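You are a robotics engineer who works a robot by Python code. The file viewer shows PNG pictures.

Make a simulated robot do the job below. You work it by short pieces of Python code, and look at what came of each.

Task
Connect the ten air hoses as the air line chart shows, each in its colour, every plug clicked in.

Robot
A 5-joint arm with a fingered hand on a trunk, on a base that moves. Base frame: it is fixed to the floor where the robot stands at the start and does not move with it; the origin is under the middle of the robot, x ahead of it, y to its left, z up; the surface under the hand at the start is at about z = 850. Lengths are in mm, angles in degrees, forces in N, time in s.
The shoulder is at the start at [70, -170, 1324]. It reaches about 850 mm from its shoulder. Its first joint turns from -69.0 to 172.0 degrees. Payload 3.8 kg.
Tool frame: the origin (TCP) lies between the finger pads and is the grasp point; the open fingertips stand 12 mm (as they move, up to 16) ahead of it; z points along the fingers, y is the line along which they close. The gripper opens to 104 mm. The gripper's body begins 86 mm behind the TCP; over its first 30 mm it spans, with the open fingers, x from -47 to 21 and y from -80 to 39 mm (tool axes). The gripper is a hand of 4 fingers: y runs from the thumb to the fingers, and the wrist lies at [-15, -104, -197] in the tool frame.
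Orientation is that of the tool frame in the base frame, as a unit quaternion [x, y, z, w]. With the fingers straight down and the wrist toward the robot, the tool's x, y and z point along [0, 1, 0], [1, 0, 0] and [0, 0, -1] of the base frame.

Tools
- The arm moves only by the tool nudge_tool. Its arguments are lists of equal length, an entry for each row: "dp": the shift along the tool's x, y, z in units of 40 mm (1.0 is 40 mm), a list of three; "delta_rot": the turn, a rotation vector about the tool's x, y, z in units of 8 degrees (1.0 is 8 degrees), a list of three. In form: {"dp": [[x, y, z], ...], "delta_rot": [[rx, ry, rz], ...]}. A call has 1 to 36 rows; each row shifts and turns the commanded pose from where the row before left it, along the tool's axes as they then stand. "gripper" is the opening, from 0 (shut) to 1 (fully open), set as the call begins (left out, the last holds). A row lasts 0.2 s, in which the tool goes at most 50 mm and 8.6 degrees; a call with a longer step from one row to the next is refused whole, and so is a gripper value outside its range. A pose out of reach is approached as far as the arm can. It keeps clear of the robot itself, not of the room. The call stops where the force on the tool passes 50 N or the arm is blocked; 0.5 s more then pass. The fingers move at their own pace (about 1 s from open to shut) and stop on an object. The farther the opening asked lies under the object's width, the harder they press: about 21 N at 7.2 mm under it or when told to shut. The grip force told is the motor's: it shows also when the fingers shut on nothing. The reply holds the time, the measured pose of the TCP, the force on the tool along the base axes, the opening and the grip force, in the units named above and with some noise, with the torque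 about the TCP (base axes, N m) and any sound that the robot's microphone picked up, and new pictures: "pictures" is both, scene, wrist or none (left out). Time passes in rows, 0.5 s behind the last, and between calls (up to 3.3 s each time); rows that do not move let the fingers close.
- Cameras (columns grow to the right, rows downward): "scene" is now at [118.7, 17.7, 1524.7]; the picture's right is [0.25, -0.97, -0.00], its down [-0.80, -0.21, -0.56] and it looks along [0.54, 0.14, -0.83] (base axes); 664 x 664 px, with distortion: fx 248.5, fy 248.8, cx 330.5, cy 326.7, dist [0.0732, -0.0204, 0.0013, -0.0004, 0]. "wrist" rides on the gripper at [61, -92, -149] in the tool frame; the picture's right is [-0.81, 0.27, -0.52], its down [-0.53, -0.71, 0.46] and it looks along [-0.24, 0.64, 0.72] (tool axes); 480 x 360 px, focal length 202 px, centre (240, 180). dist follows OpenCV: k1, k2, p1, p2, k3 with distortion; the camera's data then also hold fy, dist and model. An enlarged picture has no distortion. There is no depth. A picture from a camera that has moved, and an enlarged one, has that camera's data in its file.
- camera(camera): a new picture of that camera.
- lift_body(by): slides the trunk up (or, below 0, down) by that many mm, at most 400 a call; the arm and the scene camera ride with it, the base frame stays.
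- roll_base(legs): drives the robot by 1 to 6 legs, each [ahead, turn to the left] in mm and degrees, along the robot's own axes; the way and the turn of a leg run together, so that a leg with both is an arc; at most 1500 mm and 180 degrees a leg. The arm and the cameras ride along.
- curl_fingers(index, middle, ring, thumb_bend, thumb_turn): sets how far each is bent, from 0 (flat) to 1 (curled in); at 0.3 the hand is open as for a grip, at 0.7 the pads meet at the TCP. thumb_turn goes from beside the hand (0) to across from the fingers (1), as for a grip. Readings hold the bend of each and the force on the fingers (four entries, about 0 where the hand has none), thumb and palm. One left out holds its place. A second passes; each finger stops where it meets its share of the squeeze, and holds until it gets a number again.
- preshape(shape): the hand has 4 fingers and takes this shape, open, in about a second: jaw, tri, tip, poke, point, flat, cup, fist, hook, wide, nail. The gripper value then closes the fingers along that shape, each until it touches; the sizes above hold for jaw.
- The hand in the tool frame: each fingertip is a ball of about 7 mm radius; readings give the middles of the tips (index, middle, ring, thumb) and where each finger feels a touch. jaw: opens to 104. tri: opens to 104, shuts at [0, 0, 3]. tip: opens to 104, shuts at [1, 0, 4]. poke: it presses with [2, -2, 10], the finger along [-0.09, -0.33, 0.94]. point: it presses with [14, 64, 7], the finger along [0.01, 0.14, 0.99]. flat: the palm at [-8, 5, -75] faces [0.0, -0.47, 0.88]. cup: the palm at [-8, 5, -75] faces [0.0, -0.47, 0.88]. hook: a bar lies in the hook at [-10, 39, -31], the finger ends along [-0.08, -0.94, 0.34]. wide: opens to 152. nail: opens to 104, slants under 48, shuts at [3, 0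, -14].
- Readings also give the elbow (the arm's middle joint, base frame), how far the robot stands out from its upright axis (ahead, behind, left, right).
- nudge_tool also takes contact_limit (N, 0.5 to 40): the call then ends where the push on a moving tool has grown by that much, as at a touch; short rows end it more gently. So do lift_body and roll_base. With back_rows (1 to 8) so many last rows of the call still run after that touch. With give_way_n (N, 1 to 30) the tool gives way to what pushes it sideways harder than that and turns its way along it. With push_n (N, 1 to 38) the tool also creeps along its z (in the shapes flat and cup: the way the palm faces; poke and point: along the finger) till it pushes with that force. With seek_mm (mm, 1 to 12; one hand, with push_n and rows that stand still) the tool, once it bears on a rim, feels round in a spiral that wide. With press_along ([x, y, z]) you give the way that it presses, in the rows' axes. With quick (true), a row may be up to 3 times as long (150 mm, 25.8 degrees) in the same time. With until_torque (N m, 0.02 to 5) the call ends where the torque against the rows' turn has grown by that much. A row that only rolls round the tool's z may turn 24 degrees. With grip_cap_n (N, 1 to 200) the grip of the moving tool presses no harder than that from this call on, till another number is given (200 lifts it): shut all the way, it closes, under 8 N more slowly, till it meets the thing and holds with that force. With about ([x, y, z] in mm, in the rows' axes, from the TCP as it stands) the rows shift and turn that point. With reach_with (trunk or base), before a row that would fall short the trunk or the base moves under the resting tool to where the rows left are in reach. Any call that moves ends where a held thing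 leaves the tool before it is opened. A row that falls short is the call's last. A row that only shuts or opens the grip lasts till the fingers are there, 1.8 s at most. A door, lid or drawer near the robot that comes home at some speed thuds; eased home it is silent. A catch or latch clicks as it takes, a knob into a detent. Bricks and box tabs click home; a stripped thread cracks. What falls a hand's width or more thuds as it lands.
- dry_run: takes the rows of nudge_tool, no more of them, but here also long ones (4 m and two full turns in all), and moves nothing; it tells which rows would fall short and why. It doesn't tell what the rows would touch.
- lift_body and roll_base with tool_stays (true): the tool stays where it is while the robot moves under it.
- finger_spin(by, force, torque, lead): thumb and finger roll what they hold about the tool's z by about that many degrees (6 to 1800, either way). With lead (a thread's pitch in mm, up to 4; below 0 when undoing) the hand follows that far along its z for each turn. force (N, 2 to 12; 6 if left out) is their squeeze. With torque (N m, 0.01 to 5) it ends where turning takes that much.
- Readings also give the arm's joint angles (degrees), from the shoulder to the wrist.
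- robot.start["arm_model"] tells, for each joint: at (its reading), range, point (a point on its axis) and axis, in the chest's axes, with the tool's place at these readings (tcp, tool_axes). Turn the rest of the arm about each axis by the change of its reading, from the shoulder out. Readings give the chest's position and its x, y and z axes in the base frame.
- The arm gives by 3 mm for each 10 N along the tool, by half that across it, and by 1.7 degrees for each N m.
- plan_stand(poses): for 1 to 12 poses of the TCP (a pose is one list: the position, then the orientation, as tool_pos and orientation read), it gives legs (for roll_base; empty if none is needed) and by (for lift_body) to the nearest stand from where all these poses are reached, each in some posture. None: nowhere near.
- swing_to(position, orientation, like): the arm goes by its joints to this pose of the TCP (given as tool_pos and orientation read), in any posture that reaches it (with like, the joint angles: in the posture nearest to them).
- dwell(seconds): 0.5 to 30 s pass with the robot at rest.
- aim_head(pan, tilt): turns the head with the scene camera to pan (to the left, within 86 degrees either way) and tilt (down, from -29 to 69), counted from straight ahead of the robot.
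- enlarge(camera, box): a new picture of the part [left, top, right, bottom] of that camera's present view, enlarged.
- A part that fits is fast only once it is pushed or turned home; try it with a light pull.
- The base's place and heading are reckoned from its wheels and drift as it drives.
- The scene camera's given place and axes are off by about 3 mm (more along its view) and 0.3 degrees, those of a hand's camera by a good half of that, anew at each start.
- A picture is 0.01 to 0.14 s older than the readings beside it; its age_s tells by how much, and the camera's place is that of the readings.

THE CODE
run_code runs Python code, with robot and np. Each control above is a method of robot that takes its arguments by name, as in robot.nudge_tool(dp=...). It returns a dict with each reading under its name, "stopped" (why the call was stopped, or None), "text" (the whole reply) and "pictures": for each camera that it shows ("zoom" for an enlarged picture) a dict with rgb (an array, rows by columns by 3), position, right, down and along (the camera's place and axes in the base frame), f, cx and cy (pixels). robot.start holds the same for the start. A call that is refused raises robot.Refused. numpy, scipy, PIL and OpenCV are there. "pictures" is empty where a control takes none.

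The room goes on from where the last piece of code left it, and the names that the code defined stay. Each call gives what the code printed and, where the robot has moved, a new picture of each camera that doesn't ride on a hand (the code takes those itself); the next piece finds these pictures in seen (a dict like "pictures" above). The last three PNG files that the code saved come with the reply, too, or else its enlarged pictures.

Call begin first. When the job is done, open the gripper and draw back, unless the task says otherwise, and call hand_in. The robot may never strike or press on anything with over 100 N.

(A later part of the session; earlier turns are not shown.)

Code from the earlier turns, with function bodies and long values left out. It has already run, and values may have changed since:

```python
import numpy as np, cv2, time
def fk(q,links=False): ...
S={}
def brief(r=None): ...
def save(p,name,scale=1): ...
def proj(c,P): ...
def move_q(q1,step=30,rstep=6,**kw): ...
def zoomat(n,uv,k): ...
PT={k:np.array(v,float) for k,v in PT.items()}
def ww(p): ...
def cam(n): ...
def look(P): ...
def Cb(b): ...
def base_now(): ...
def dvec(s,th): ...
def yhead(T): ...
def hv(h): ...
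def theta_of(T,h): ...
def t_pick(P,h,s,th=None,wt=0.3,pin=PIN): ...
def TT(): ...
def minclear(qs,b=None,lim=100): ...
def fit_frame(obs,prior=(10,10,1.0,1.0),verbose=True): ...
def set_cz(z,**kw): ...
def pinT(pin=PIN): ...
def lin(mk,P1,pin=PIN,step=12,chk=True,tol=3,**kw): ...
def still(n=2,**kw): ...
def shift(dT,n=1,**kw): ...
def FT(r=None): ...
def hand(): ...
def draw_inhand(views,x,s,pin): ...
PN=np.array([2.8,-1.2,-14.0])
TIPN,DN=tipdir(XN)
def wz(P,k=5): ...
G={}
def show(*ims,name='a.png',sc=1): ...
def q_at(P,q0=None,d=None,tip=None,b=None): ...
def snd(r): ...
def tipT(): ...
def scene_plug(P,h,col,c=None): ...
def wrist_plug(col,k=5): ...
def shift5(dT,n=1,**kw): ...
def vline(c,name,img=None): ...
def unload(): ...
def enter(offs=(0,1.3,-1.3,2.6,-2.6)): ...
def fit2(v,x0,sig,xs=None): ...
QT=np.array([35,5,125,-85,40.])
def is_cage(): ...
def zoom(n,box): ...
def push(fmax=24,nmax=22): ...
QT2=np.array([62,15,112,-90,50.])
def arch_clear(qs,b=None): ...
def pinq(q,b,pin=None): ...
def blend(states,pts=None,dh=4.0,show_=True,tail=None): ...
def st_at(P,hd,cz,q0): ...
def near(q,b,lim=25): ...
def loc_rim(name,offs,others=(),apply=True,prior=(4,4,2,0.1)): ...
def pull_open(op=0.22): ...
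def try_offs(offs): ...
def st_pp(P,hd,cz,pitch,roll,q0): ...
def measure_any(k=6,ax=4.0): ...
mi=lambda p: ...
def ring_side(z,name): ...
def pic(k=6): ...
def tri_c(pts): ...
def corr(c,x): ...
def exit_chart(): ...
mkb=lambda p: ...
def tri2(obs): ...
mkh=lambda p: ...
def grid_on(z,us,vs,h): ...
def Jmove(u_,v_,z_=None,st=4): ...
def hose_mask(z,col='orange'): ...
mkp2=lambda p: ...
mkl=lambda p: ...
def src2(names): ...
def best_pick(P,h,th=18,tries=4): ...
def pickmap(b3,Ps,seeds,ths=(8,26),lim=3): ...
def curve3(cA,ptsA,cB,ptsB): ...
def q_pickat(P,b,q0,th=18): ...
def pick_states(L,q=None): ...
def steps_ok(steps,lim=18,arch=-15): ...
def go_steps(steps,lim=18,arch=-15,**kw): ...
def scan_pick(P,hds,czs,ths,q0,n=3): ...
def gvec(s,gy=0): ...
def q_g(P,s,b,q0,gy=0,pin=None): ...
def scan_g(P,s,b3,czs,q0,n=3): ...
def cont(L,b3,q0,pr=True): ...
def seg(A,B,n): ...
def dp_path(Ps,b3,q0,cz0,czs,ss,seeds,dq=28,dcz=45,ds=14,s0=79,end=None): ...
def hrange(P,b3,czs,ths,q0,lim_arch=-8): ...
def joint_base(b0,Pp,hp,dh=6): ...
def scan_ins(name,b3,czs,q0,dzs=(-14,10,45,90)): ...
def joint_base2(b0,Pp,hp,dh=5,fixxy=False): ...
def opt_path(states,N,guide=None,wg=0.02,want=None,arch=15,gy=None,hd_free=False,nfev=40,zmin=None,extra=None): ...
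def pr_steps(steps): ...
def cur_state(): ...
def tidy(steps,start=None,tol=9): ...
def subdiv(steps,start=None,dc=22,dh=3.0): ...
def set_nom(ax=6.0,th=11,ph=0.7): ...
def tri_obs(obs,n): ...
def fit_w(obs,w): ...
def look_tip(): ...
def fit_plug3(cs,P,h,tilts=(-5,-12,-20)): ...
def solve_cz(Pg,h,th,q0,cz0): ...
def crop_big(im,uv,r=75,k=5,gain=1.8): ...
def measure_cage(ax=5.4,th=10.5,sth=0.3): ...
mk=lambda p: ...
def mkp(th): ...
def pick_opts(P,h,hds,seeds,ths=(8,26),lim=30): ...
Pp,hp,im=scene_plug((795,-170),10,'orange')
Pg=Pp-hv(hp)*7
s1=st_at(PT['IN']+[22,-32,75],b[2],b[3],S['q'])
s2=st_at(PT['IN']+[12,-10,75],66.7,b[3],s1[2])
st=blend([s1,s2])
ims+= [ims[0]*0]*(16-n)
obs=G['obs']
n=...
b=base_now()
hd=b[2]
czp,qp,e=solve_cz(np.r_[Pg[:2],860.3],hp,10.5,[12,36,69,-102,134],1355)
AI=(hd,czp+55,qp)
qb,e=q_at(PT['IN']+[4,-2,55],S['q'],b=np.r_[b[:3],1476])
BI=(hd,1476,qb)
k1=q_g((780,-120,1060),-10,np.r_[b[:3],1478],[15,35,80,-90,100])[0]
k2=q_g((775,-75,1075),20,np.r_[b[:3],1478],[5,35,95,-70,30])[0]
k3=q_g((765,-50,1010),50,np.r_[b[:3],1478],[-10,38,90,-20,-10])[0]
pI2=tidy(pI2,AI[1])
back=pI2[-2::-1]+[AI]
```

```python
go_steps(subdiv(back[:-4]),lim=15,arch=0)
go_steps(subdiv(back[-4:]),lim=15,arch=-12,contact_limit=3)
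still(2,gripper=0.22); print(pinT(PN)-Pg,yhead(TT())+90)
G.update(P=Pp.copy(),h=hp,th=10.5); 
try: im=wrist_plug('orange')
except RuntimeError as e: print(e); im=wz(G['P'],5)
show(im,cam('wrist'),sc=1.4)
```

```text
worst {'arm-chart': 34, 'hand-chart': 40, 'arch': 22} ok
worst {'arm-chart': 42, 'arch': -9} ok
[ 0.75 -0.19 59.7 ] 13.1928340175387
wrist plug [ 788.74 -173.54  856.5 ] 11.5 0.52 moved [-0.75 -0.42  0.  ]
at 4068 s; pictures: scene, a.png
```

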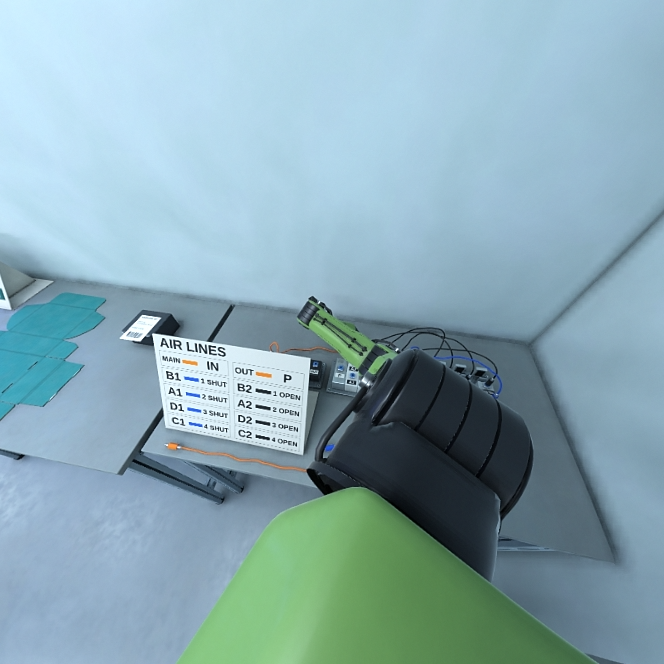

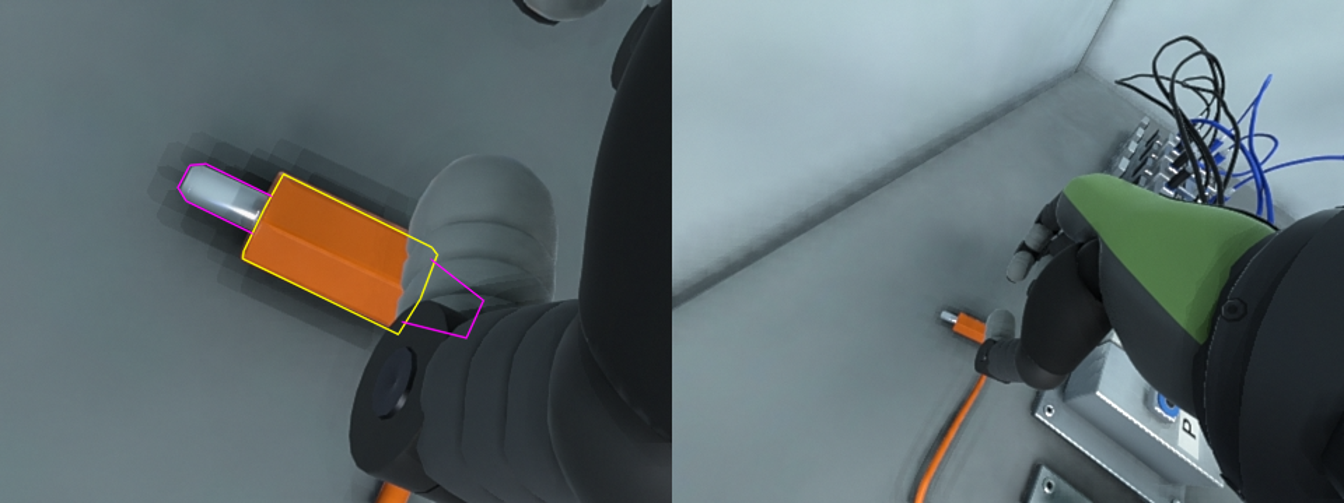

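```python
def go_pinch(Pg,h,th,q0,cz0):
    """set the posture above the plug, then lower the trunk to the pinch height"""
    czp,qp,e=solve_cz(Pg,h,th,q0,cz0); print('posture',round(czp),qp.round(0),round(e,2))
    if e>1 or S['C'][2,3]-czp<18: raise RuntimeError('no room above')
    r=move_q(qp,step=8,rstep=3,contact_limit=3)
    set_cz(S['C'][2,3]-(pinT(PN)[2]-Pg[2]-12),contact_limit=3); still(1)
    if S['r']['stopped']: brief(); raise RuntimeError('touch')
    G['mk']=lambda p:t_pick(p,h,1,th,wt=0.03,pin=PN)
    d=Pg-pinT(PN); shift([d[0],d[1],0]); still(1); d=Pg-pinT(PN); shift(d,n=5,contact_limit=2.5); still(2); print('at',pinT(PN)-Pg,FT())
def between(ax=6.8,th=11):
    z=wz(pinT(PN+dvec(1,10)*10+[0,0,3]),6); v=(z,TT())
    x0=np.array([ax,0,3.8,th,0,0]); xx,ss=fit2(v,x0,(2,1.5,0.6,0.8,3,3)); print('between',xx,round(ss,2)); return xx,draw_inhand([v],xx,1,PN)[0]
Pg=np.r_[(G['P']-hv(G['h'])*6.8)[:2],860.3]
go_pinch(Pg,G['h'],10.8,qp,czp); th_=theta_of(TT(),G['h']); print(th_,yhead(TT())+90)
xx,im=between(6.8,th_); show(im,sc=1.5)
```

```text
posture 1357 [  13.   35.   66. -101.  134.] 0.0
at [-0.98 -1.08  2.71] [0.03 0.12 0.12]
10.591684848688688 11.552940148297495
between [ 7.61 -1.2   3.58 10.45 -1.89  0.52] 0.59
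at 4075 s; pictures: scene, a.png
```

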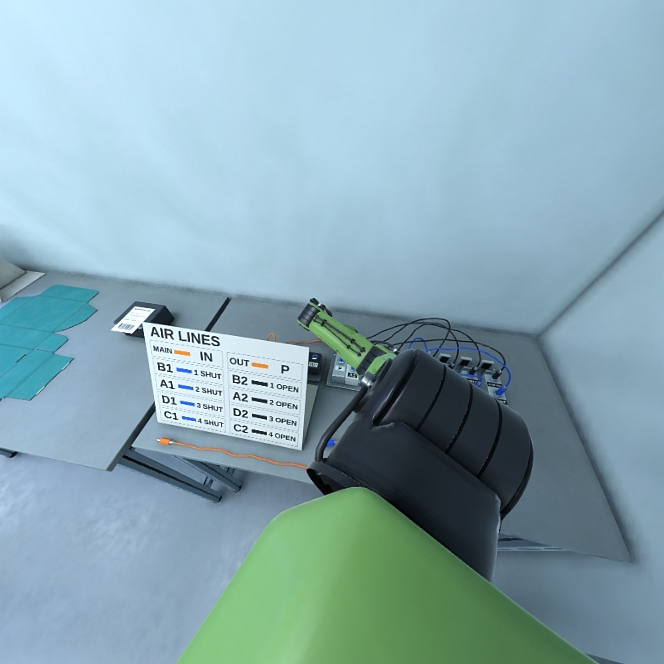

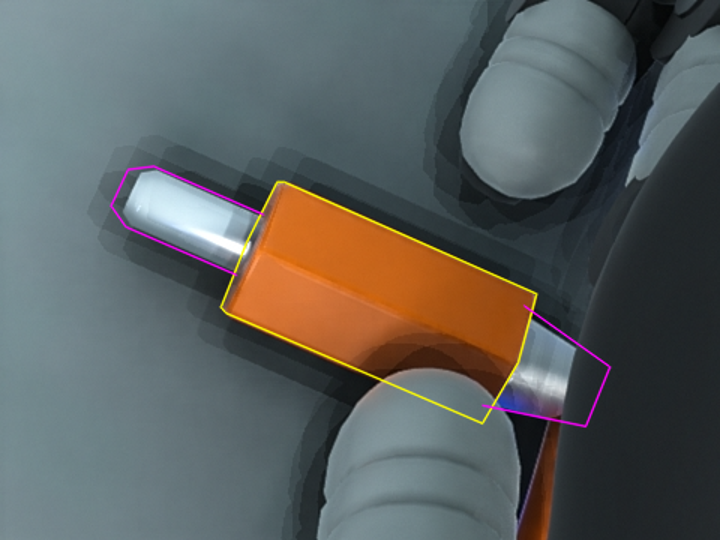

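```python
shift(TT()[:3,:3]@np.array([0.7,-0.5,0])); 
r=shift([0,0,-8],n=8,contact_limit=2.0); still(2); print('touch',pinT(PN),FT(),r['stopped'] is not None,S['r']['finger forces'])
shift([0,0,0.3*max(0,FT()[2])+1.3]); still(2); print(pinT(PN),FT())
still(10,gripper=0.0,grip_cap_n=8); hand()
set_cz(S['C'][2,3]+15)
for i in range(2): still(5,gripper=0.0,grip_cap_n=10)
hand(); print(S['r'].get('touch'),is_cage()); im=measure_cage(ax=6.8,sth=1.5); show(im,sc=1.5)
```

```text
touch [ 782.38 -176.88  858.71] [ 0.22  0.16 -0.14] False [0.0, 0.0, 0.0, 0.1, 0.1, 0.0]
[ 782.39 -176.12  860.31] [-0.17  0.29 -0.27]
w 7.8 ff 8.0 fF [7.8, 0.0, 0.0, 0.1, 7.1, 0.1] tips [3.4, 10.4, -13.8] [3.6, -12.9, -14.4]
w 6.6 ff 9.8 fF [8.4, 0.0, 0.0, 0.1, 8.2, 0.0] tips [5.4, 9.8, -12.5] [3.6, -12.9, -14.4]
[[3.9, 5.5, -10.5], None, None, [6.1, -8.0, -9.7]] True
inhand [ 7.88  0.03  2.9  10.48  0.89 -5.55] 0.5
at 4084 s; pictures: scene, a.png
```

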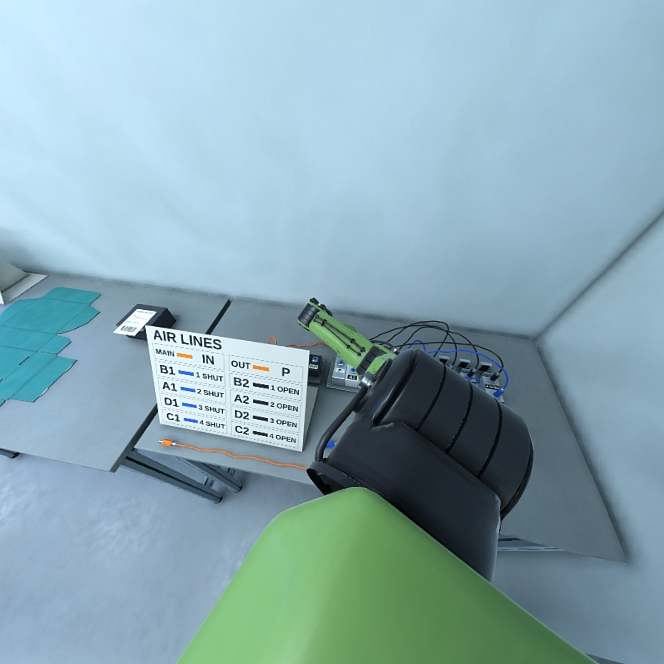

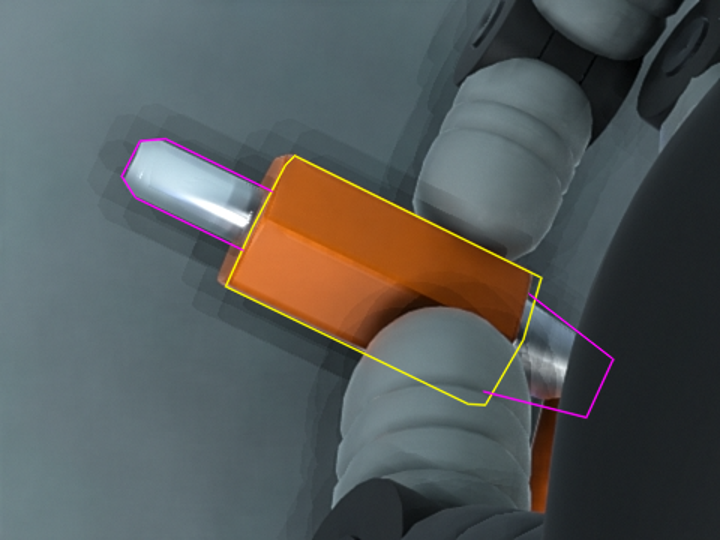

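```python
im=measure_cage(ax=9.2,sth=1.5)
b=base_now(); set_cz(AI[1],contact_limit=3)
go_steps(subdiv(pI2[:9]),lim=15,arch=-6,contact_limit=3); hand(); im2=measure_cage(ax=G['x'][0],sth=1.5)
c=cam('scene'); z1=zoomat('scene',proj(c,ww([750,-30,970])),4.5); save(z1,'a.png'); show(im,im2,cam('wrist'),name='b.png')
```

```text
inhand [ 8.97 -0.01  2.88 10.02  0.66 -5.14] 0.53
worst {'arm-chart': 40, 'arch': 8} ok
w 6.5 ff 10.7 fF [8.9, 0.1, 0.1, 0.0, 8.8, 0.0] tips [5.4, 9.8, -12.5] [4.5, -13.0, -15.0]
inhand [ 9.16 -0.08  3.2  12.07  4.07 -6.17] 0.46
at 4102 s; pictures: scene, a.png, b.png
```

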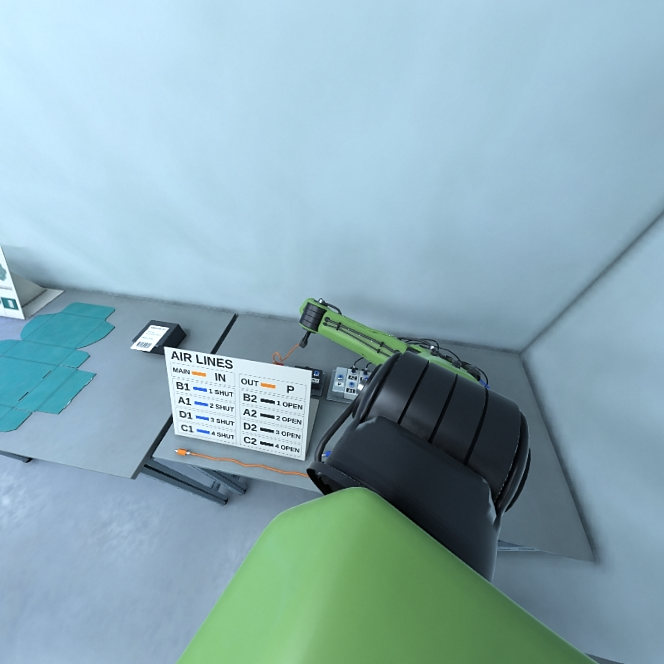

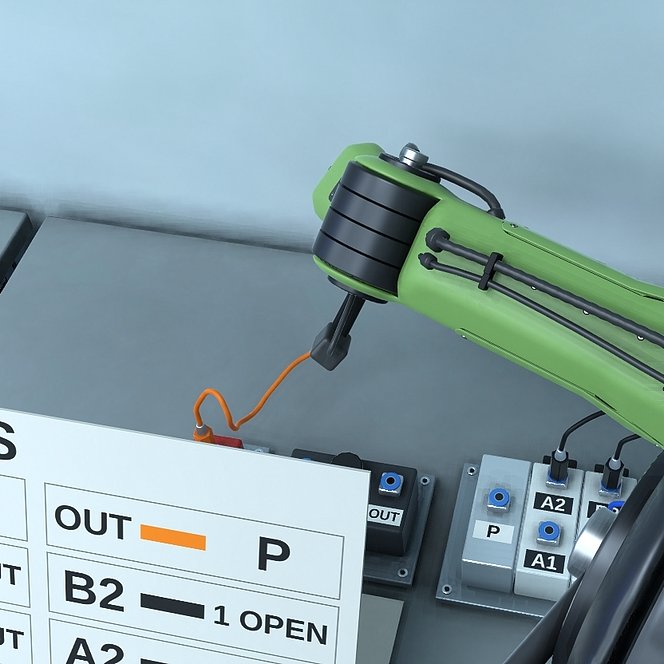

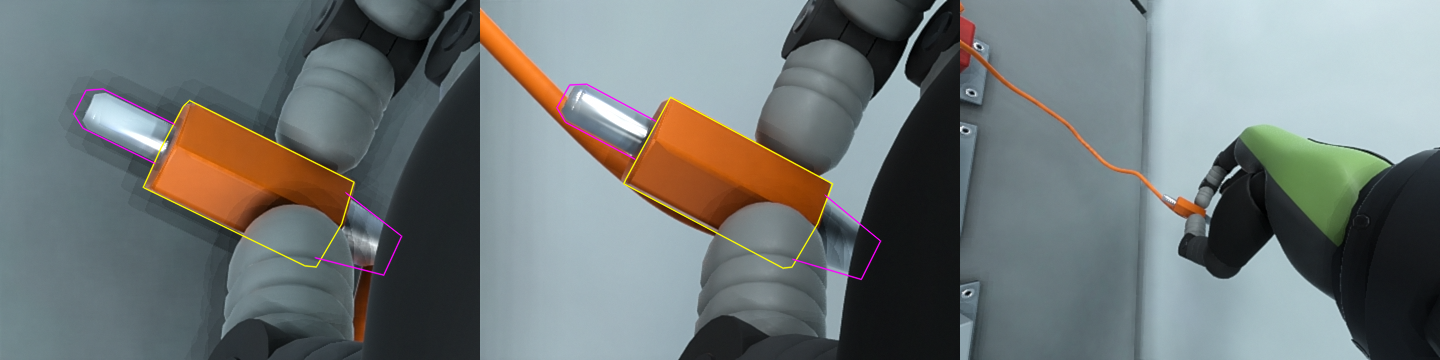

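```python
ims=[]
go_steps(subdiv(pI2[9:13]),lim=15,arch=-6,contact_limit=3); ims.append(cam('wrist'))
go_steps(subdiv(pI2[13:]),lim=15,arch=-6,contact_limit=3); still(2); ims.append(cam('wrist')); hand(); print(S['r'].get('touch'),FT()); im2=measure_cage(ax=G['x'][0],sth=1.5)
c=cam('scene'); z1=zoomat('scene',proj(c,ww([720,-10,930])),5); save(z1,'a.png'); show(im2,*ims,name='b.png')
```

```text
worst {'arm-chart': 39, 'hand-chart': 41} ok
worst {'arm-chart': 34, 'hand-chart': 36, 'arch': 14} ok
w 6.4 ff 9.6 fF [10.0, 0.0, 0.1, 0.1, 9.9, 0.0] tips [2.8, 9.3, -14.3] [4.0, -13.2, -13.7]
[[2.9, 5.1, -9.5], None, None, [2.8, -8.1, -9.7]] [-0.    0.2  -0.12]
inhand [ 8.63 -0.11  3.53 10.45  3.35  0.45] 0.57
at 4113 s; pictures: scene, a.png, b.png
```

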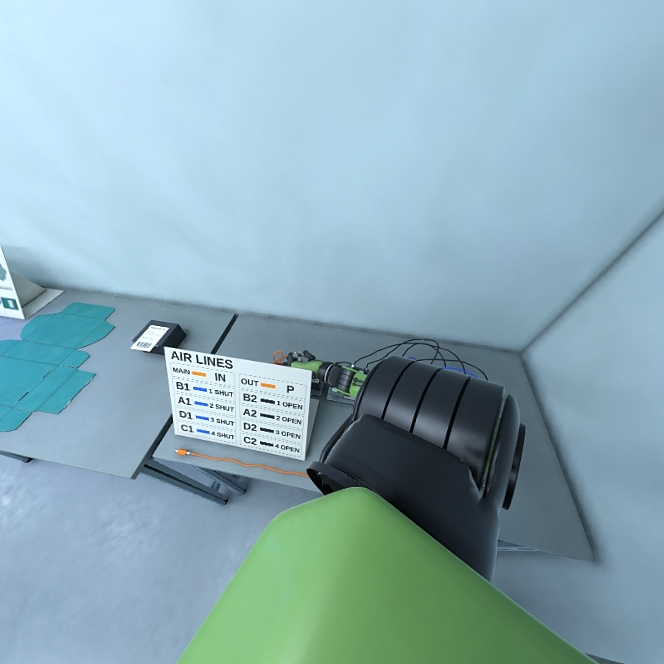

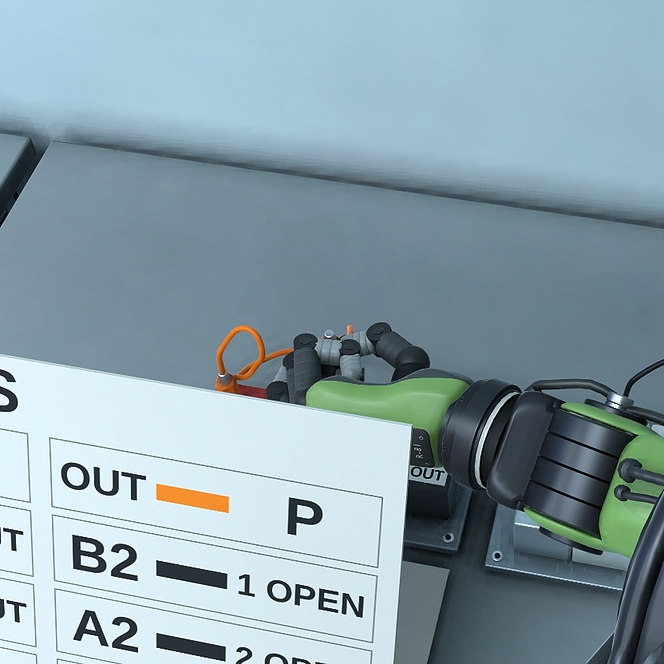

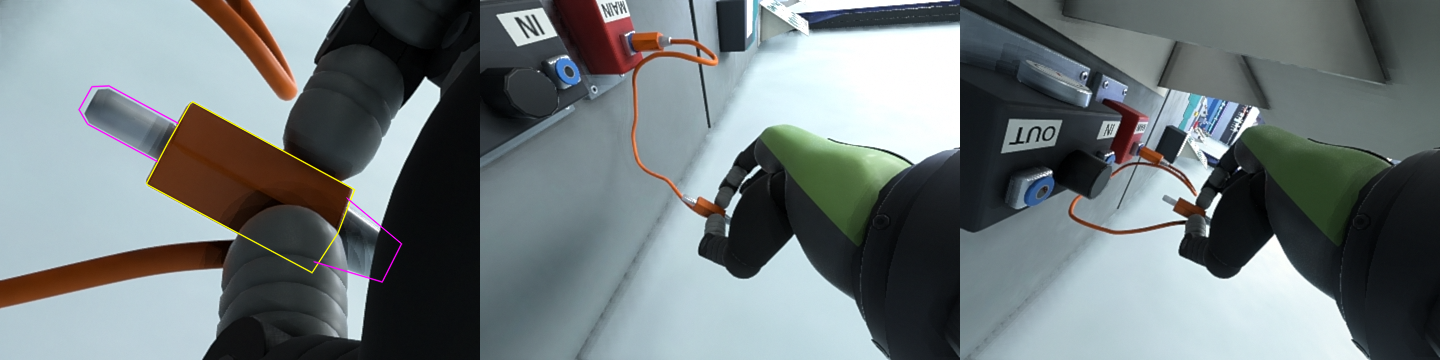

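```python
v=G['v']; z=v[0]; uv=proj(z,ww(v[1][:3]@np.r_[PN+DN*21+[0,0,3.7],1])); save(crop_big(z['rgb'],uv,gain=2.0),'a.png')
G['dfix']=G['d']; qf=q_at(PT['IN']-[0,0,14])[0]; print('final clear',minclear([qf],lim=40),'yh %.0f'%yhead(Cb(base_now())@fk(qf)),near(qf,base_now(),14),arch_clear([qf]))
```

```text
final clear {'hand-table': 37, 'hand-blocks': 5, 'hand-chart': 12} yh 120 ['c:[13, 29, -83] [582, -43, 932] 12', 'b:[2, -26, -15] [669, -55, 934] 5', 'b:[1, -38, -19] [672, -67, 937] 6', 'b:[3, -14, -13] [664, -44, 932] 7'] 28.512609830397608
at 4113 s; pictures: a.png
```

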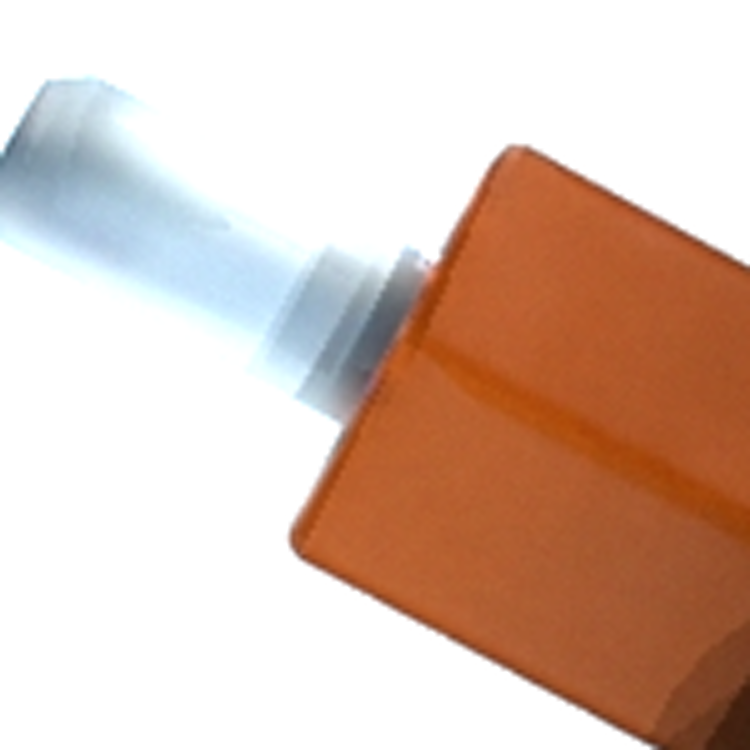

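```python
G['port']='IN'
lin(mi,PT['IN']+[0,0,25],pin=G['tip'],step=8,contact_limit=2.5); lin(mi,PT['IN']+[0,0,7],pin=G['tip'],step=6,contact_limit=2.5,chk=False); still(2); print(S['r']['stopped'],FT(),minclear([S['q']],lim=40))
es,ed,dz,sd,w,okr,s=look_tip(); print('side %.1f depth %.1f z %.1f ring %s sc %.2f'%(es,ed,dz,okr,s),G['x'],TT()[:3,:3]@G['d']); hand()
show(G['img'],cam('wrist'),sc=1.4)
```

```text
None [-0.05 -0.32  0.3 ] {'hand-blocks': 24, 'hand-chart': 19}
side -0.8 depth -1.6 z 6.1 ring True sc 0.59 [ 8.63 -0.1   3.53 10.51  3.29  0.47] [-0.  0. -1.]
w 6.4 ff 10.0 fF [10.2, 0.1, 0.1, 0.0, 9.9, 0.1] tips [2.8, 9.3, -14.3] [4.0, -13.2, -13.7]
at 4117 s; pictures: scene, a.png
```

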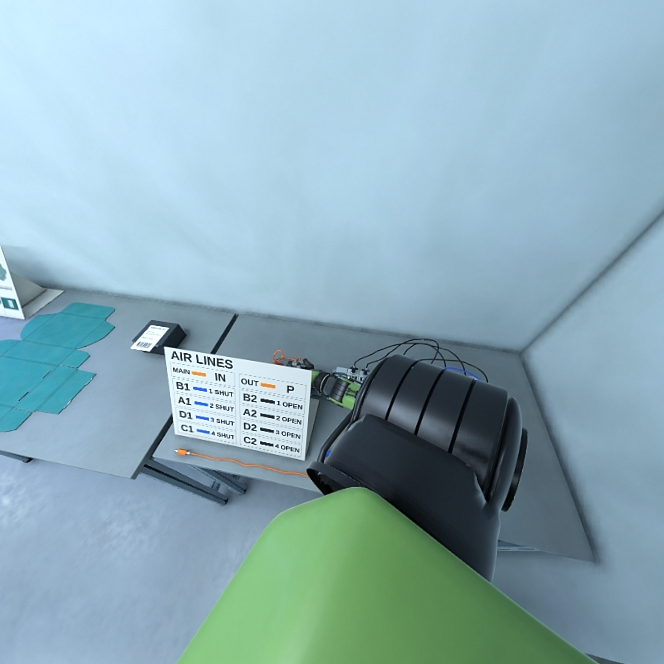

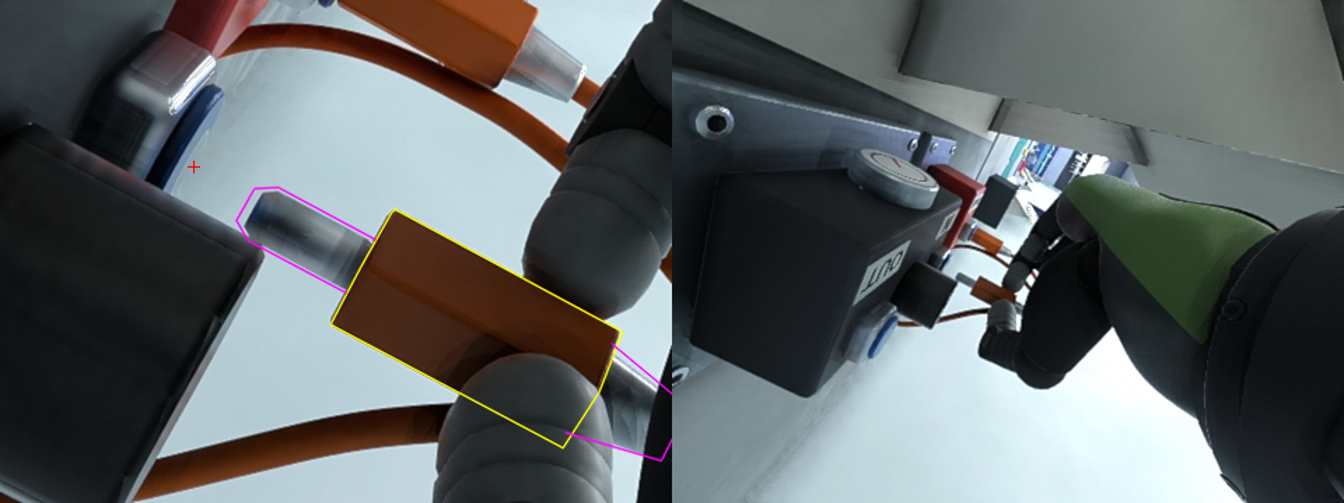

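```python
ok=enter(offs=(0,)); print(ok); hand(); print(S['r'].get('touch'),FT())
z=wz(tipT()+[0,0,10],6); v=(z,TT()); show(G['img'],draw_inhand([v],G['x'],1,PN)[0],sc=1.4)
```

```text
side -0.7 depth -1.6 z 6.1 ring True sc 0.59 n 3.5 th 11 tilt 0.2
  side -0.4 depth -1.0 z 2.4 ring True sc 0.58 n 3.5 th 10 tilt 0.1
probe 0 depth -5.1 [-0.22 -0.54  2.86]
True
w 6.5 ff 9.6 fF [11.3, 0.1, 0.0, 0.0, 11.0, 0.0] tips [2.8, 9.3, -14.3] [3.3, -12.9, -13.6]
[[1.2, 3.9, -8.7], None, None, [3.7, -8.4, -9.6]] [-0.22 -0.54  2.86]
at 4121 s; pictures: scene, a.png
```

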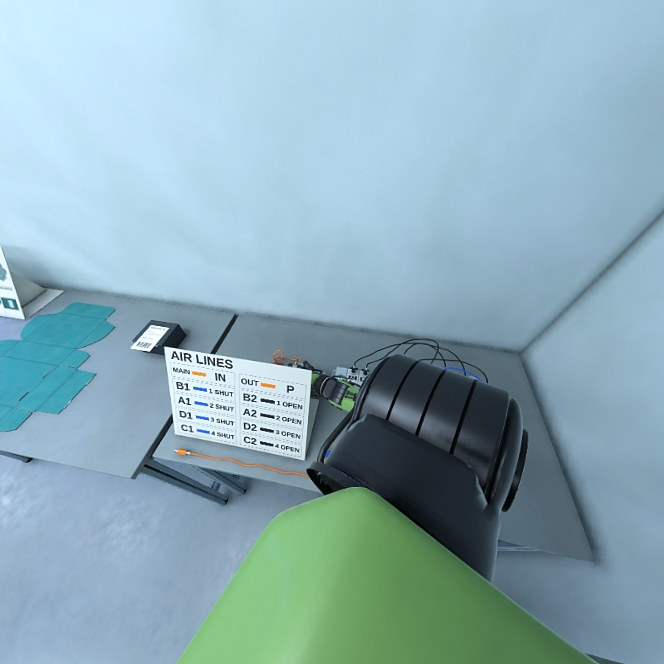

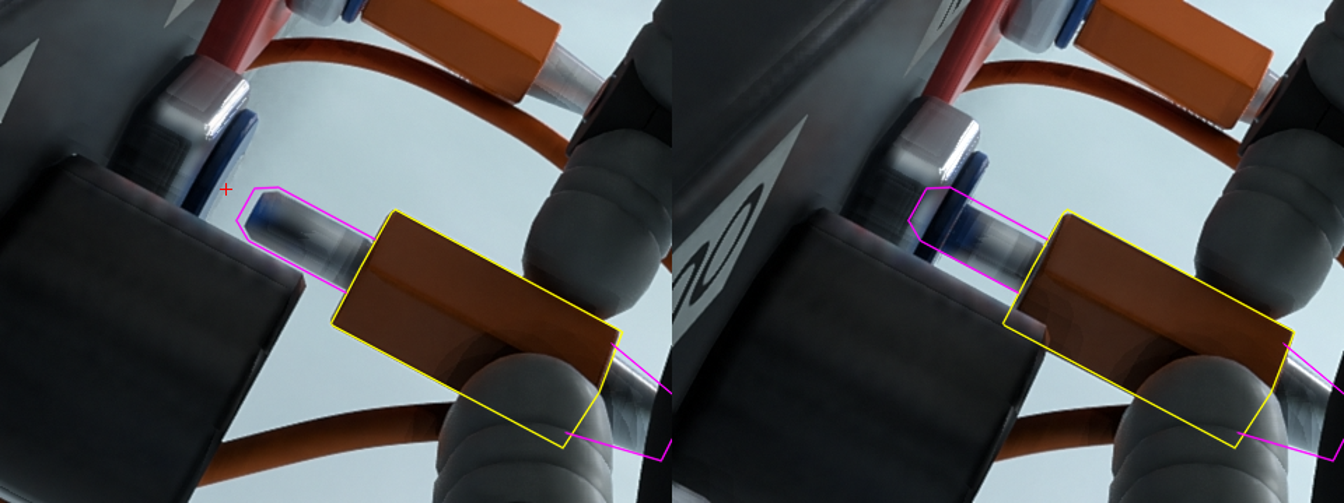

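```python
shift5([-0.4,-0.7,0]); still(2); print(FT())
ok=push(fmax=17.5,nmax=12); print(ok); z=wz(PT['IN']+[0,0,14],5); show(vline(z,'IN'),sc=1.4); print(minclear([S['q']],lim=30)); hand()
```

```text
[ 0.31 -0.18  3.35]
['heard: snap']
-7.7:3(-0,1) -8.8:6(-0,-0) -9.7:9(1,-1) -10.9:12(0,-1) -13.5:9(1,-1) grip 5.0 20.5 [[2.4, 3.6, -9.1], None, None, [4.1, -7.9, -9.0]]
True
{'hand-blocks': 6, 'hand-chart': 11}
w 5.0 ff 20.5 fF [20.3, 0.1, 0.0, 0.1, 21.7, 0.0] tips [4.2, 9.0, -13.1] [3.3, -12.9, -13.6]
at 4128 s; pictures: scene, a.png
```

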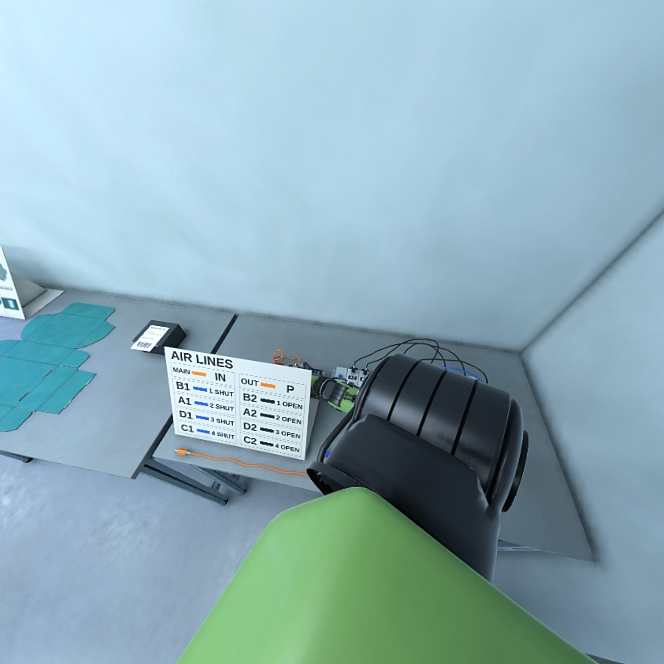

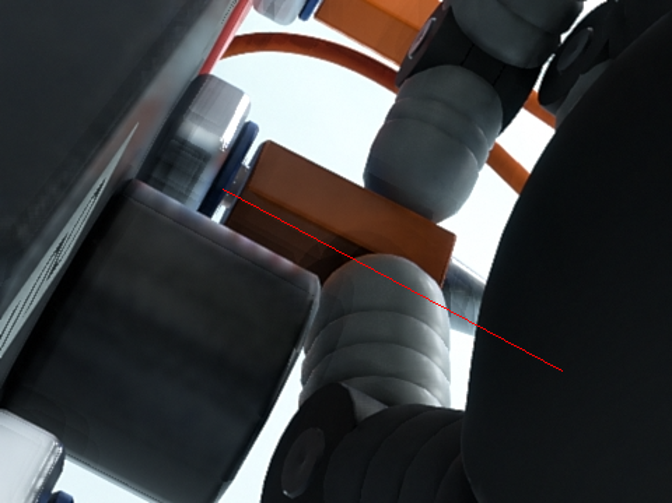

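```python
im=pull_open(0.2); hand(); print(FT()); show(im,wz(PT['IN']+[0,0,14],5),sc=1.4)
Ps=try_offs([(-4,0,6),(-9,0,14),(-14,0,28),(-16,-5,45),(-14,-15,65)])
```

```text
pull [ 1.26  0.05 -4.39] rose 1.3 []
w 21.4 ff 0.0 fF [0.1, 0.1, 0.0, 0.0, 0.0, 0.0] tips [3.8, 18.1, -13.7] [2.9, -17.6, -15.3]
[ 0.19 -0.19 -0.28]
(-4, 0, 6) [654. -35. 906.] [-14.  23.  72.  22. -63.] e 0.0 yh 121 {'hand-blocks': 0, 'hand-chart': 10} 25 ['c:[13, 29, -83] [576, -47, 942] 10', 'b:[3, -14, -13] [659, -47, 941] 0', 'b:[3, 14, -13] [644, -23, 940] 3', 'b:[-10, 5, -28] [638, -37, 956] 9']
(-9, 0, 14) [650. -38. 914.] [-16.  24.  75.  21. -63.] e 0.0 yh 122 {'hand-blocks': 3, 'hand-chart': 9} 24 ['c:[13, 29, -83] [572, -51, 950] 9', 'b:[3, -14, -13] [655, -50, 949] 3', 'b:[3, 14, -13] [640, -26, 948] 6']
(-14, 0, 28) [646. -40. 928.] [-18.  26.  80.  19. -61.] e 0.0 yh 123 {'hand-blocks': 14, 'hand-chart': 11} 21 ['c:[13, 29, -83] [568, -55, 964] 11']
(-16, -5, 45) [647. -45. 945.] [-21.  29.  84.  18. -59.] e 0.0 yh 125 {'hand-blocks': 29, 'hand-chart': 21} 13 []
(-14, -15, 65) [654. -53. 965.] [-23.  33.  87.  18. -55.] e 0.0 yh 128 {'hand-chart': 38} 6 []
at 4134 s; pictures: scene, a.png
```

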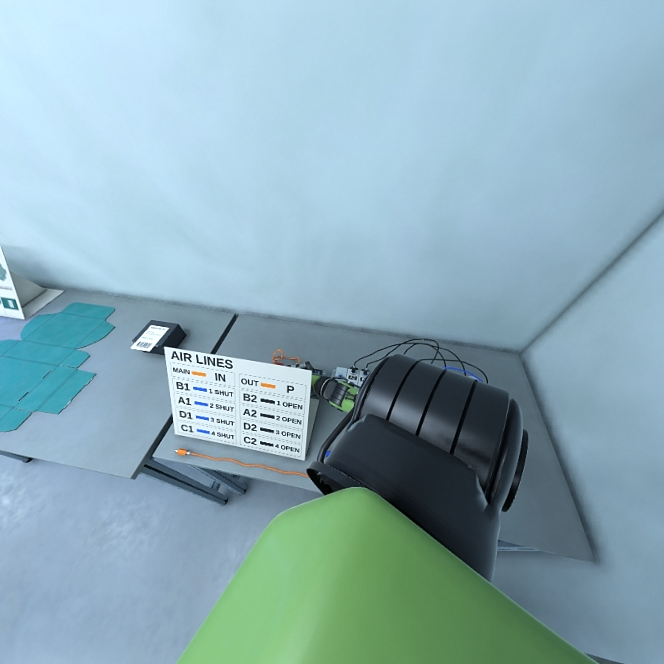

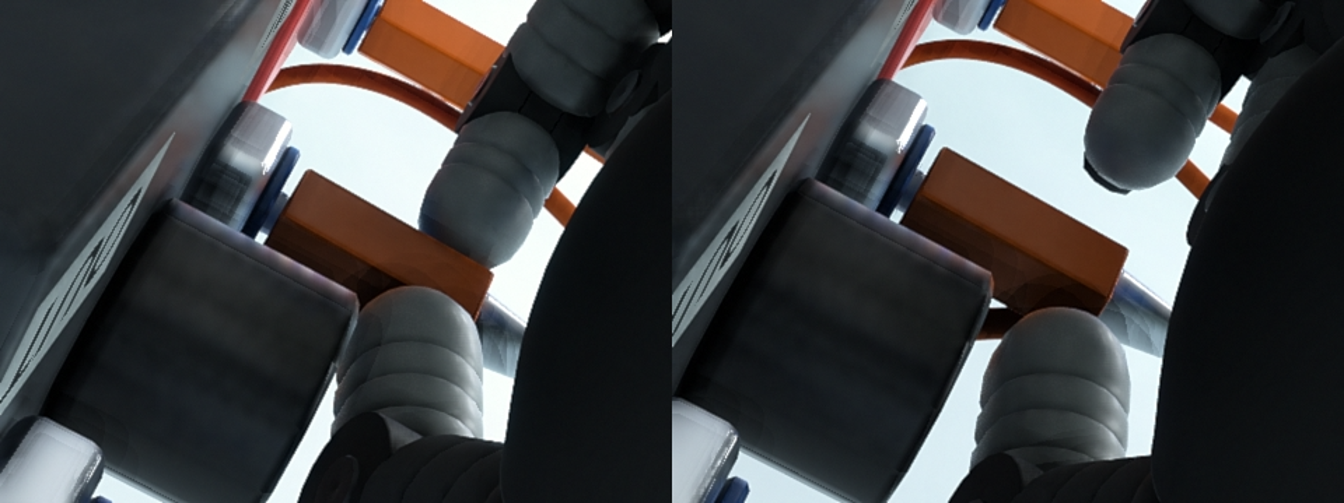

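```python
still(8,gripper=0.0,grip_cap_n=8); still(4,gripper=0.0,grip_cap_n=200); hand(); print(FT(),tipT()[2]-911)
for i in range(6):
    F=FT(); lat=np.clip(0.25*F[:2]*(np.abs(F[:2])>1.2),-.7,.7)
    r=shift5([lat[0],lat[1],-1.4]); s=snd(r); r=still(2); s+=snd(r); print(round(tipT()[2]-911,1),FT(),s)
    if FT()[2]>11.5: break
i1=wz(PT['IN']+[0,0,10],6); unload(); still(4,gripper=0.2); i2=wz(PT['IN']+[0,0,10],6); print(FT()); show(i1,i2,sc=1.4)
```

```text
w 6.2 ff 21.3 fF [18.7, 0.0, 0.1, 0.1, 17.4, 0.0] tips [3.6, 9.6, -13.0] [2.8, -13.8, -15.0]
[0.05 0.65 0.56] -10.87770705916978
-11.8 [-0.13  0.25  4.13] []
-12.1 [ 0.3  -0.64  6.23] []
-12.8 [-0.06 -0.22  7.48] []
-12.9 [ 0.8  -0.53  9.26] []
-13.2 [ 0.78 -1.05  9.88] []
-15.4 [ 1.4  -2.25 14.16] []
[ 0.21 -0.14 -0.45]
at 4149 s; pictures: scene, a.png
```

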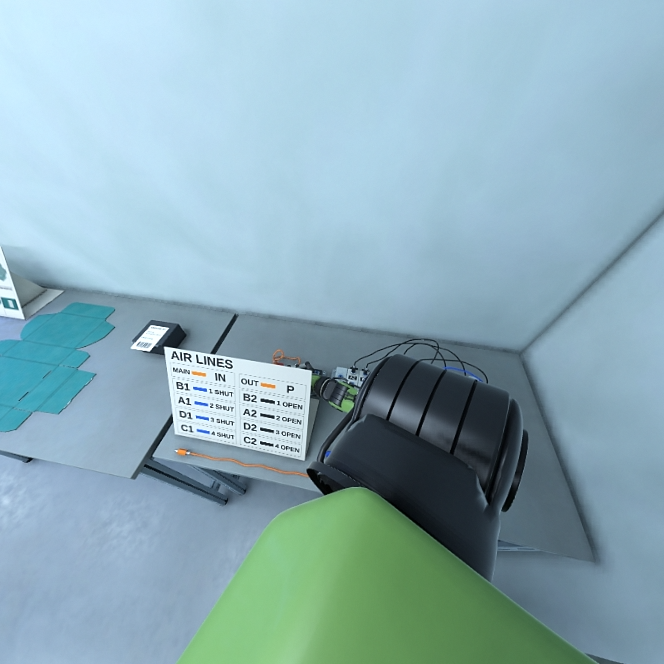

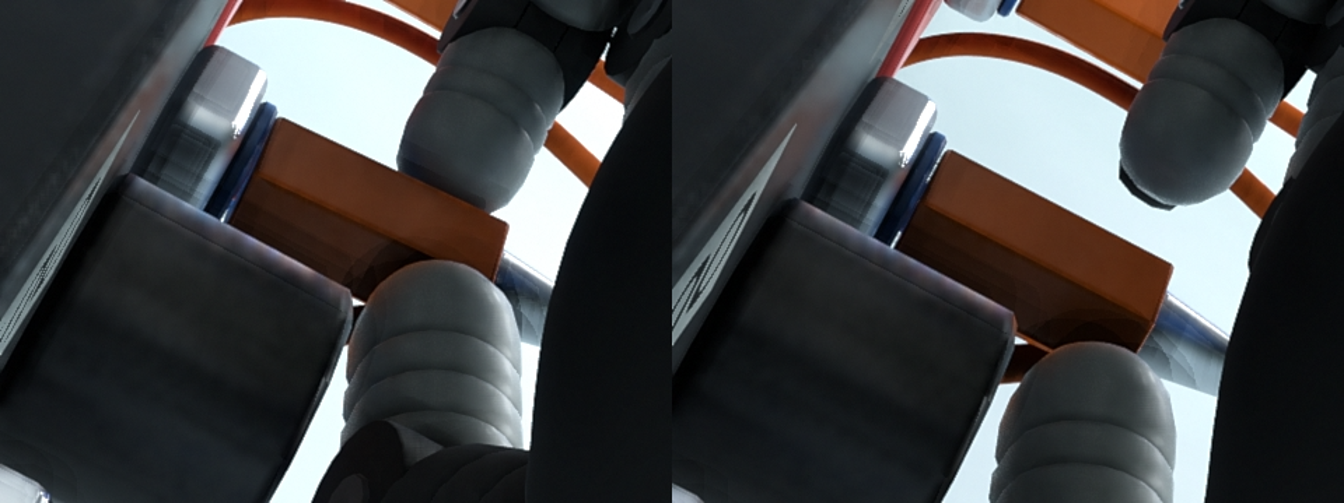

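```python
Ps=try_offs([(-4,0,6),(-9,0,14),(-14,0,28),(-16,-5,45),(-14,-15,65)])
for P in Ps:
    r=lin(mi,P,pin=G['tip'],step=5,chk=False,contact_limit=3)
    if r['stopped']: brief(); raise RuntimeError('caught')
still(2); print(FT(),minclear([S['q']],lim=40)); wc=zoom('wrist',[0,0,480,360])
c=cam('scene'); z1=zoomat('scene',proj(c,ww([720,0,930])),5); save(z1,'a.png'); save(wc,'b.png',1.5)
```

```text
(-4, 0, 6) [655. -35. 905.] [-14.  24.  72.  22. -63.] e 0.0 yh 121 {'hand-blocks': 0, 'hand-chart': 11} 25 ['c:[13, 29, -83] [577, -47, 941] 11', 'b:[3, -14, -13] [660, -47, 940] 0', 'b:[3, 14, -13] [645, -23, 939] 2', 'b:[-10, 5, -28] [639, -37, 955] 8']
(-9, 0, 14) [651. -38. 913.] [-16.  25.  75.  21. -62.] e 0.0 yh 122 {'hand-blocks': 3, 'hand-chart': 10} 23 ['c:[13, 29, -83] [573, -51, 949] 10', 'b:[3, -14, -13] [656, -50, 948] 3', 'b:[3, 14, -13] [641, -26, 947] 5']
(-14, 0, 28) [647. -40. 927.] [-18.  26.  79.  19. -61.] e 0.0 yh 124 {'hand-blocks': 13, 'hand-chart': 12} 20 ['c:[13, 29, -83] [569, -55, 963] 12']
(-16, -5, 45) [648. -45. 944.] [-21.  29.  84.  18. -59.] e 0.0 yh 125 {'hand-blocks': 28, 'hand-chart': 21} 12 []
(-14, -15, 65) [654. -53. 964.] [-23.  34.  87.  18. -55.] e 0.0 yh 128 {'hand-chart': 39} 5 []
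[-0.1  -0.35  0.28] {'hand-chart': 36}
at 4156 s; pictures: scene, a.png, b.png
```

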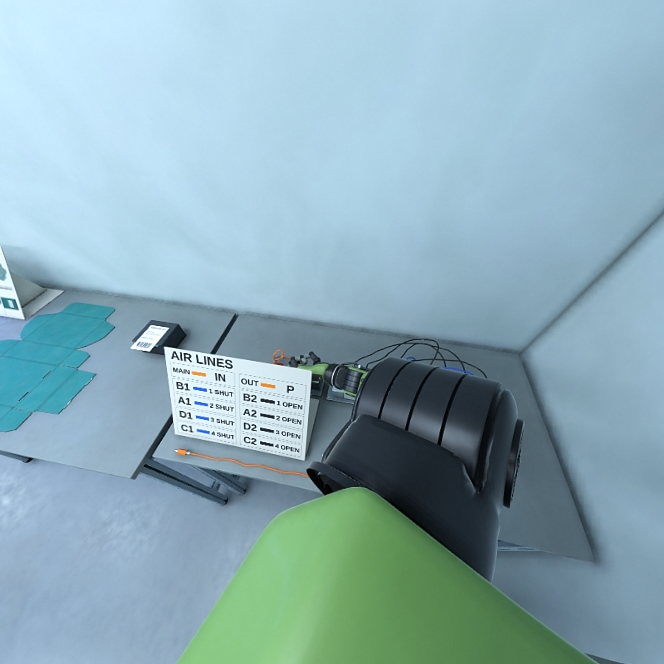

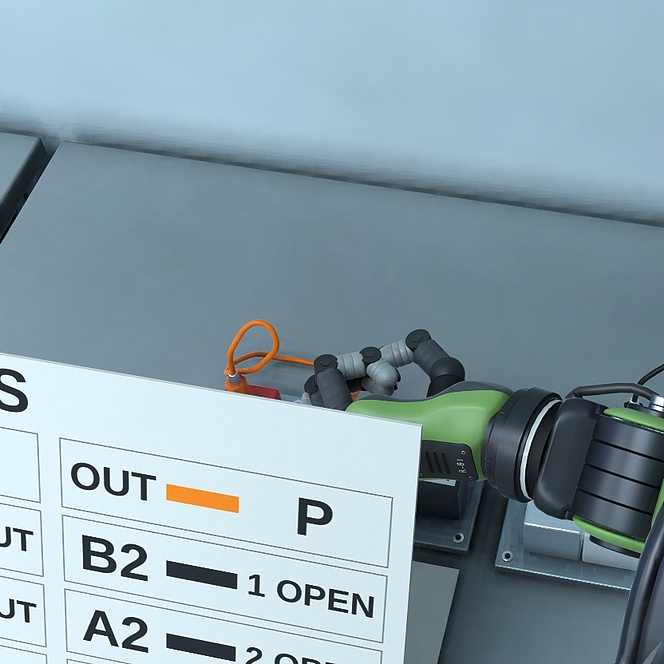

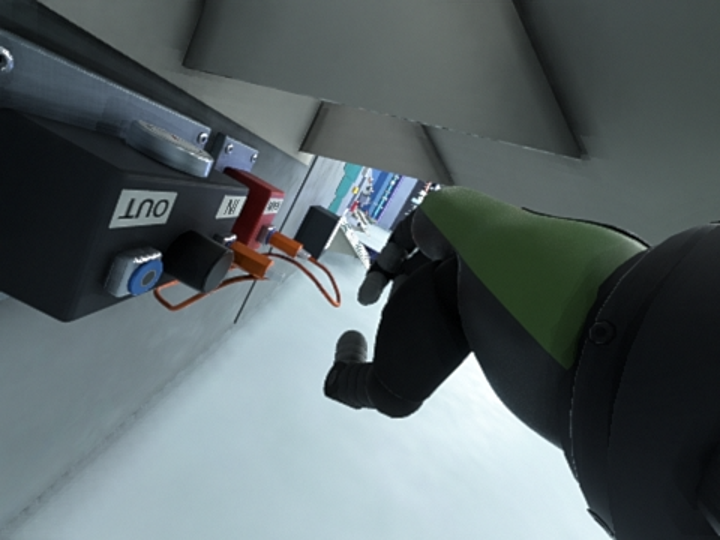

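```python
print(QT,QT2); b=base_now(); set_nom(7.5,10.5,1.5)
for nm in ('OUT','P'):
    for hd in (42,48,54):
        print(nm,hd); scan_ins(nm,np.r_[b[:2],hd],(1400,1478),[-10,15,80,10,-70],dzs=(-14,10,45,80))
c=look(ww([400,-250,857])); Pq,hq,im=scene_plug((362,-222),-90,'orange',c); show(im,zoomat('scene',proj(c,ww([400,-200,857])),3),sc=1.5)
```

```text
[ 35.   5. 125. -85.  40.] [ 62.  15. 112. -90.  50.]
OUT 42
cz 1400: | -14 e0 yh95 ac42 hc31 ab99 hb0 ar79 [ -9.   1.  89.   0. -84.] | 10 e0 yh95 ac42 hc29 ab114 hb20 ar79 | 45 e0 yh95 ac43 hc15 ab132 hb42 ar79 | 80 e0 yh95 ac46 hc5 ab152 hb73 ar83
cz 1478: | -14 e0 yh95 ac42 hc31 ab100 hb0 ar79 [ -3.   1.  66.  17. -84.] | 10 e0 yh95 ac42 hc29 ab114 hb20 ar79 | 45 e0 yh95 ac42 hc15 ab132 hb42 ar79 | 80 e0 yh95 ac46 hc5 ab152 hb73 ar83
OUT 48
cz 1400: | -14 e0 yh101 ac62 hc37 ab87 hb0 ar70 [-13.  10.  92.   2. -75.] | 10 e0 yh102 ac62 hc41 ab97 hb24 ar64 | 45 e0 yh102 ac62 hc30 ab114 hb44 ar55 | 80 e0 yh102 ac64 hc14 ab136 hb75 ar55
cz 1478: | -14 e0 yh100 ac59 hc36 ab89 hb0 ar72 [ -7.   7.  69.  18. -78.] | 10 e0 yh101 ac59 hc40 ab100 hb24 ar66 | 45 e0 yh101 ac60 hc28 ab116 hb44 ar60 | 80 e0 yh101 ac62 hc13 ab138 hb75 ar63
OUT 54
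cz 1400: | -14 e0 yh110 ac87 hc45 ab66 hb1 ar41 [-18.  20.  92.   7. -66.] | 10 e0 yh111 ac87 hc51 ab73 hb25 ar28 | 45 e0 yh113 ac89 hc43 ab90 hb48 ar11 | 80 e0 yh115 ac94 hc30 ab112 hb72 ar8
cz 1478: | -14 e0 yh107 ac80 hc43 ab74 hb1 ar47 [-11.  14.  70.  21. -71.] | 10 e0 yh108 ac79 hc48 ab81 hb25 ar39 | 45 e0 yh109 ac81 hc39 ab98 hb47 ar29 | 80 e0 yh110 ac84 hc24 ab120 hb77 ar30
P 42
cz 1400: | -14 e0 yh97 ac134 hc71 ab94 hb12 ar16 [-18.  13.  95.   4. -72.] | 10 e0 yh97 ac136 hc87 ab100 hb18 ar16 | 45 e0 yh98 ac138 hc71 ab116 hb43 ar15 | 80 e0 yh99 ac142 hc56 ab137 hb75 ar15
cz 1478: | -14 e0 yh95 ac129 hc71 ab97 hb12 ar18 [-12.   9.  73.  19. -76.] | 10 e0 yh96 ac130 hc87 ab104 hb19 ar17 | 45 e0 yh96 ac133 hc71 ab120 hb43 ar17 | 80 e0 yh97 ac136 hc55 ab140 hb76 ar21
P 48
cz 1400: | -14 e0 yh107 ac164 hc72 ab72 hb10 ar10 [-23.  24.  94.  11. -63.] | 10 e0 yh109 ac167 hc91 ab76 hb12 ar6 | 45 e0 yh113 ac175 hc78 ab88 hb39 ar-28 | 80 e0 yh119 ac189 hc71 ab104 hb60 ar-32
cz 1478: | -14 e0 yh103 ac152 hc72 ab81 hb12 ar13 [-16.  16.  73.  23. -69.] | 10 e0 yh104 ac154 hc89 ab88 hb15 ar12 | 45 e0 yh106 ac158 hc74 ab103 hb41 ar-7 | 80 e0 yh108 ac164 hc61 ab123 hb74 ar-11
P 54
cz 1400: | -14 e0 yh120 ac198 hc73 ab37 hb2 ar-3 [-29.  35.  90.  23. -54.] | 10 e0 yh124 ac205 hc95 ab40 hb5 ar-23 | 45 e0 yh132 ac217 hc96 ab56 hb8 ar-30 | 80 e0 yh143 ac230 hc91 ab85 hb31 ar-42
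cz 1478: | -14 e0 yh111 ac176 hc72 ab60 hb7 ar7 [-20.  23.  71.  30. -63.] | 10 e0 yh113 ac179 hc93 ab65 hb9 ar-12 | 45 e0 yh117 ac186 hc82 ab79 hb38 ar-38 | 80 e0 yh122 ac195 hc74 ab99 hb52 ar-28
scene plug [ 362.07 -218.99  856.5 ] -93.3 0.01
  not trusted
at 4157 s; pictures: scene, a.png
```

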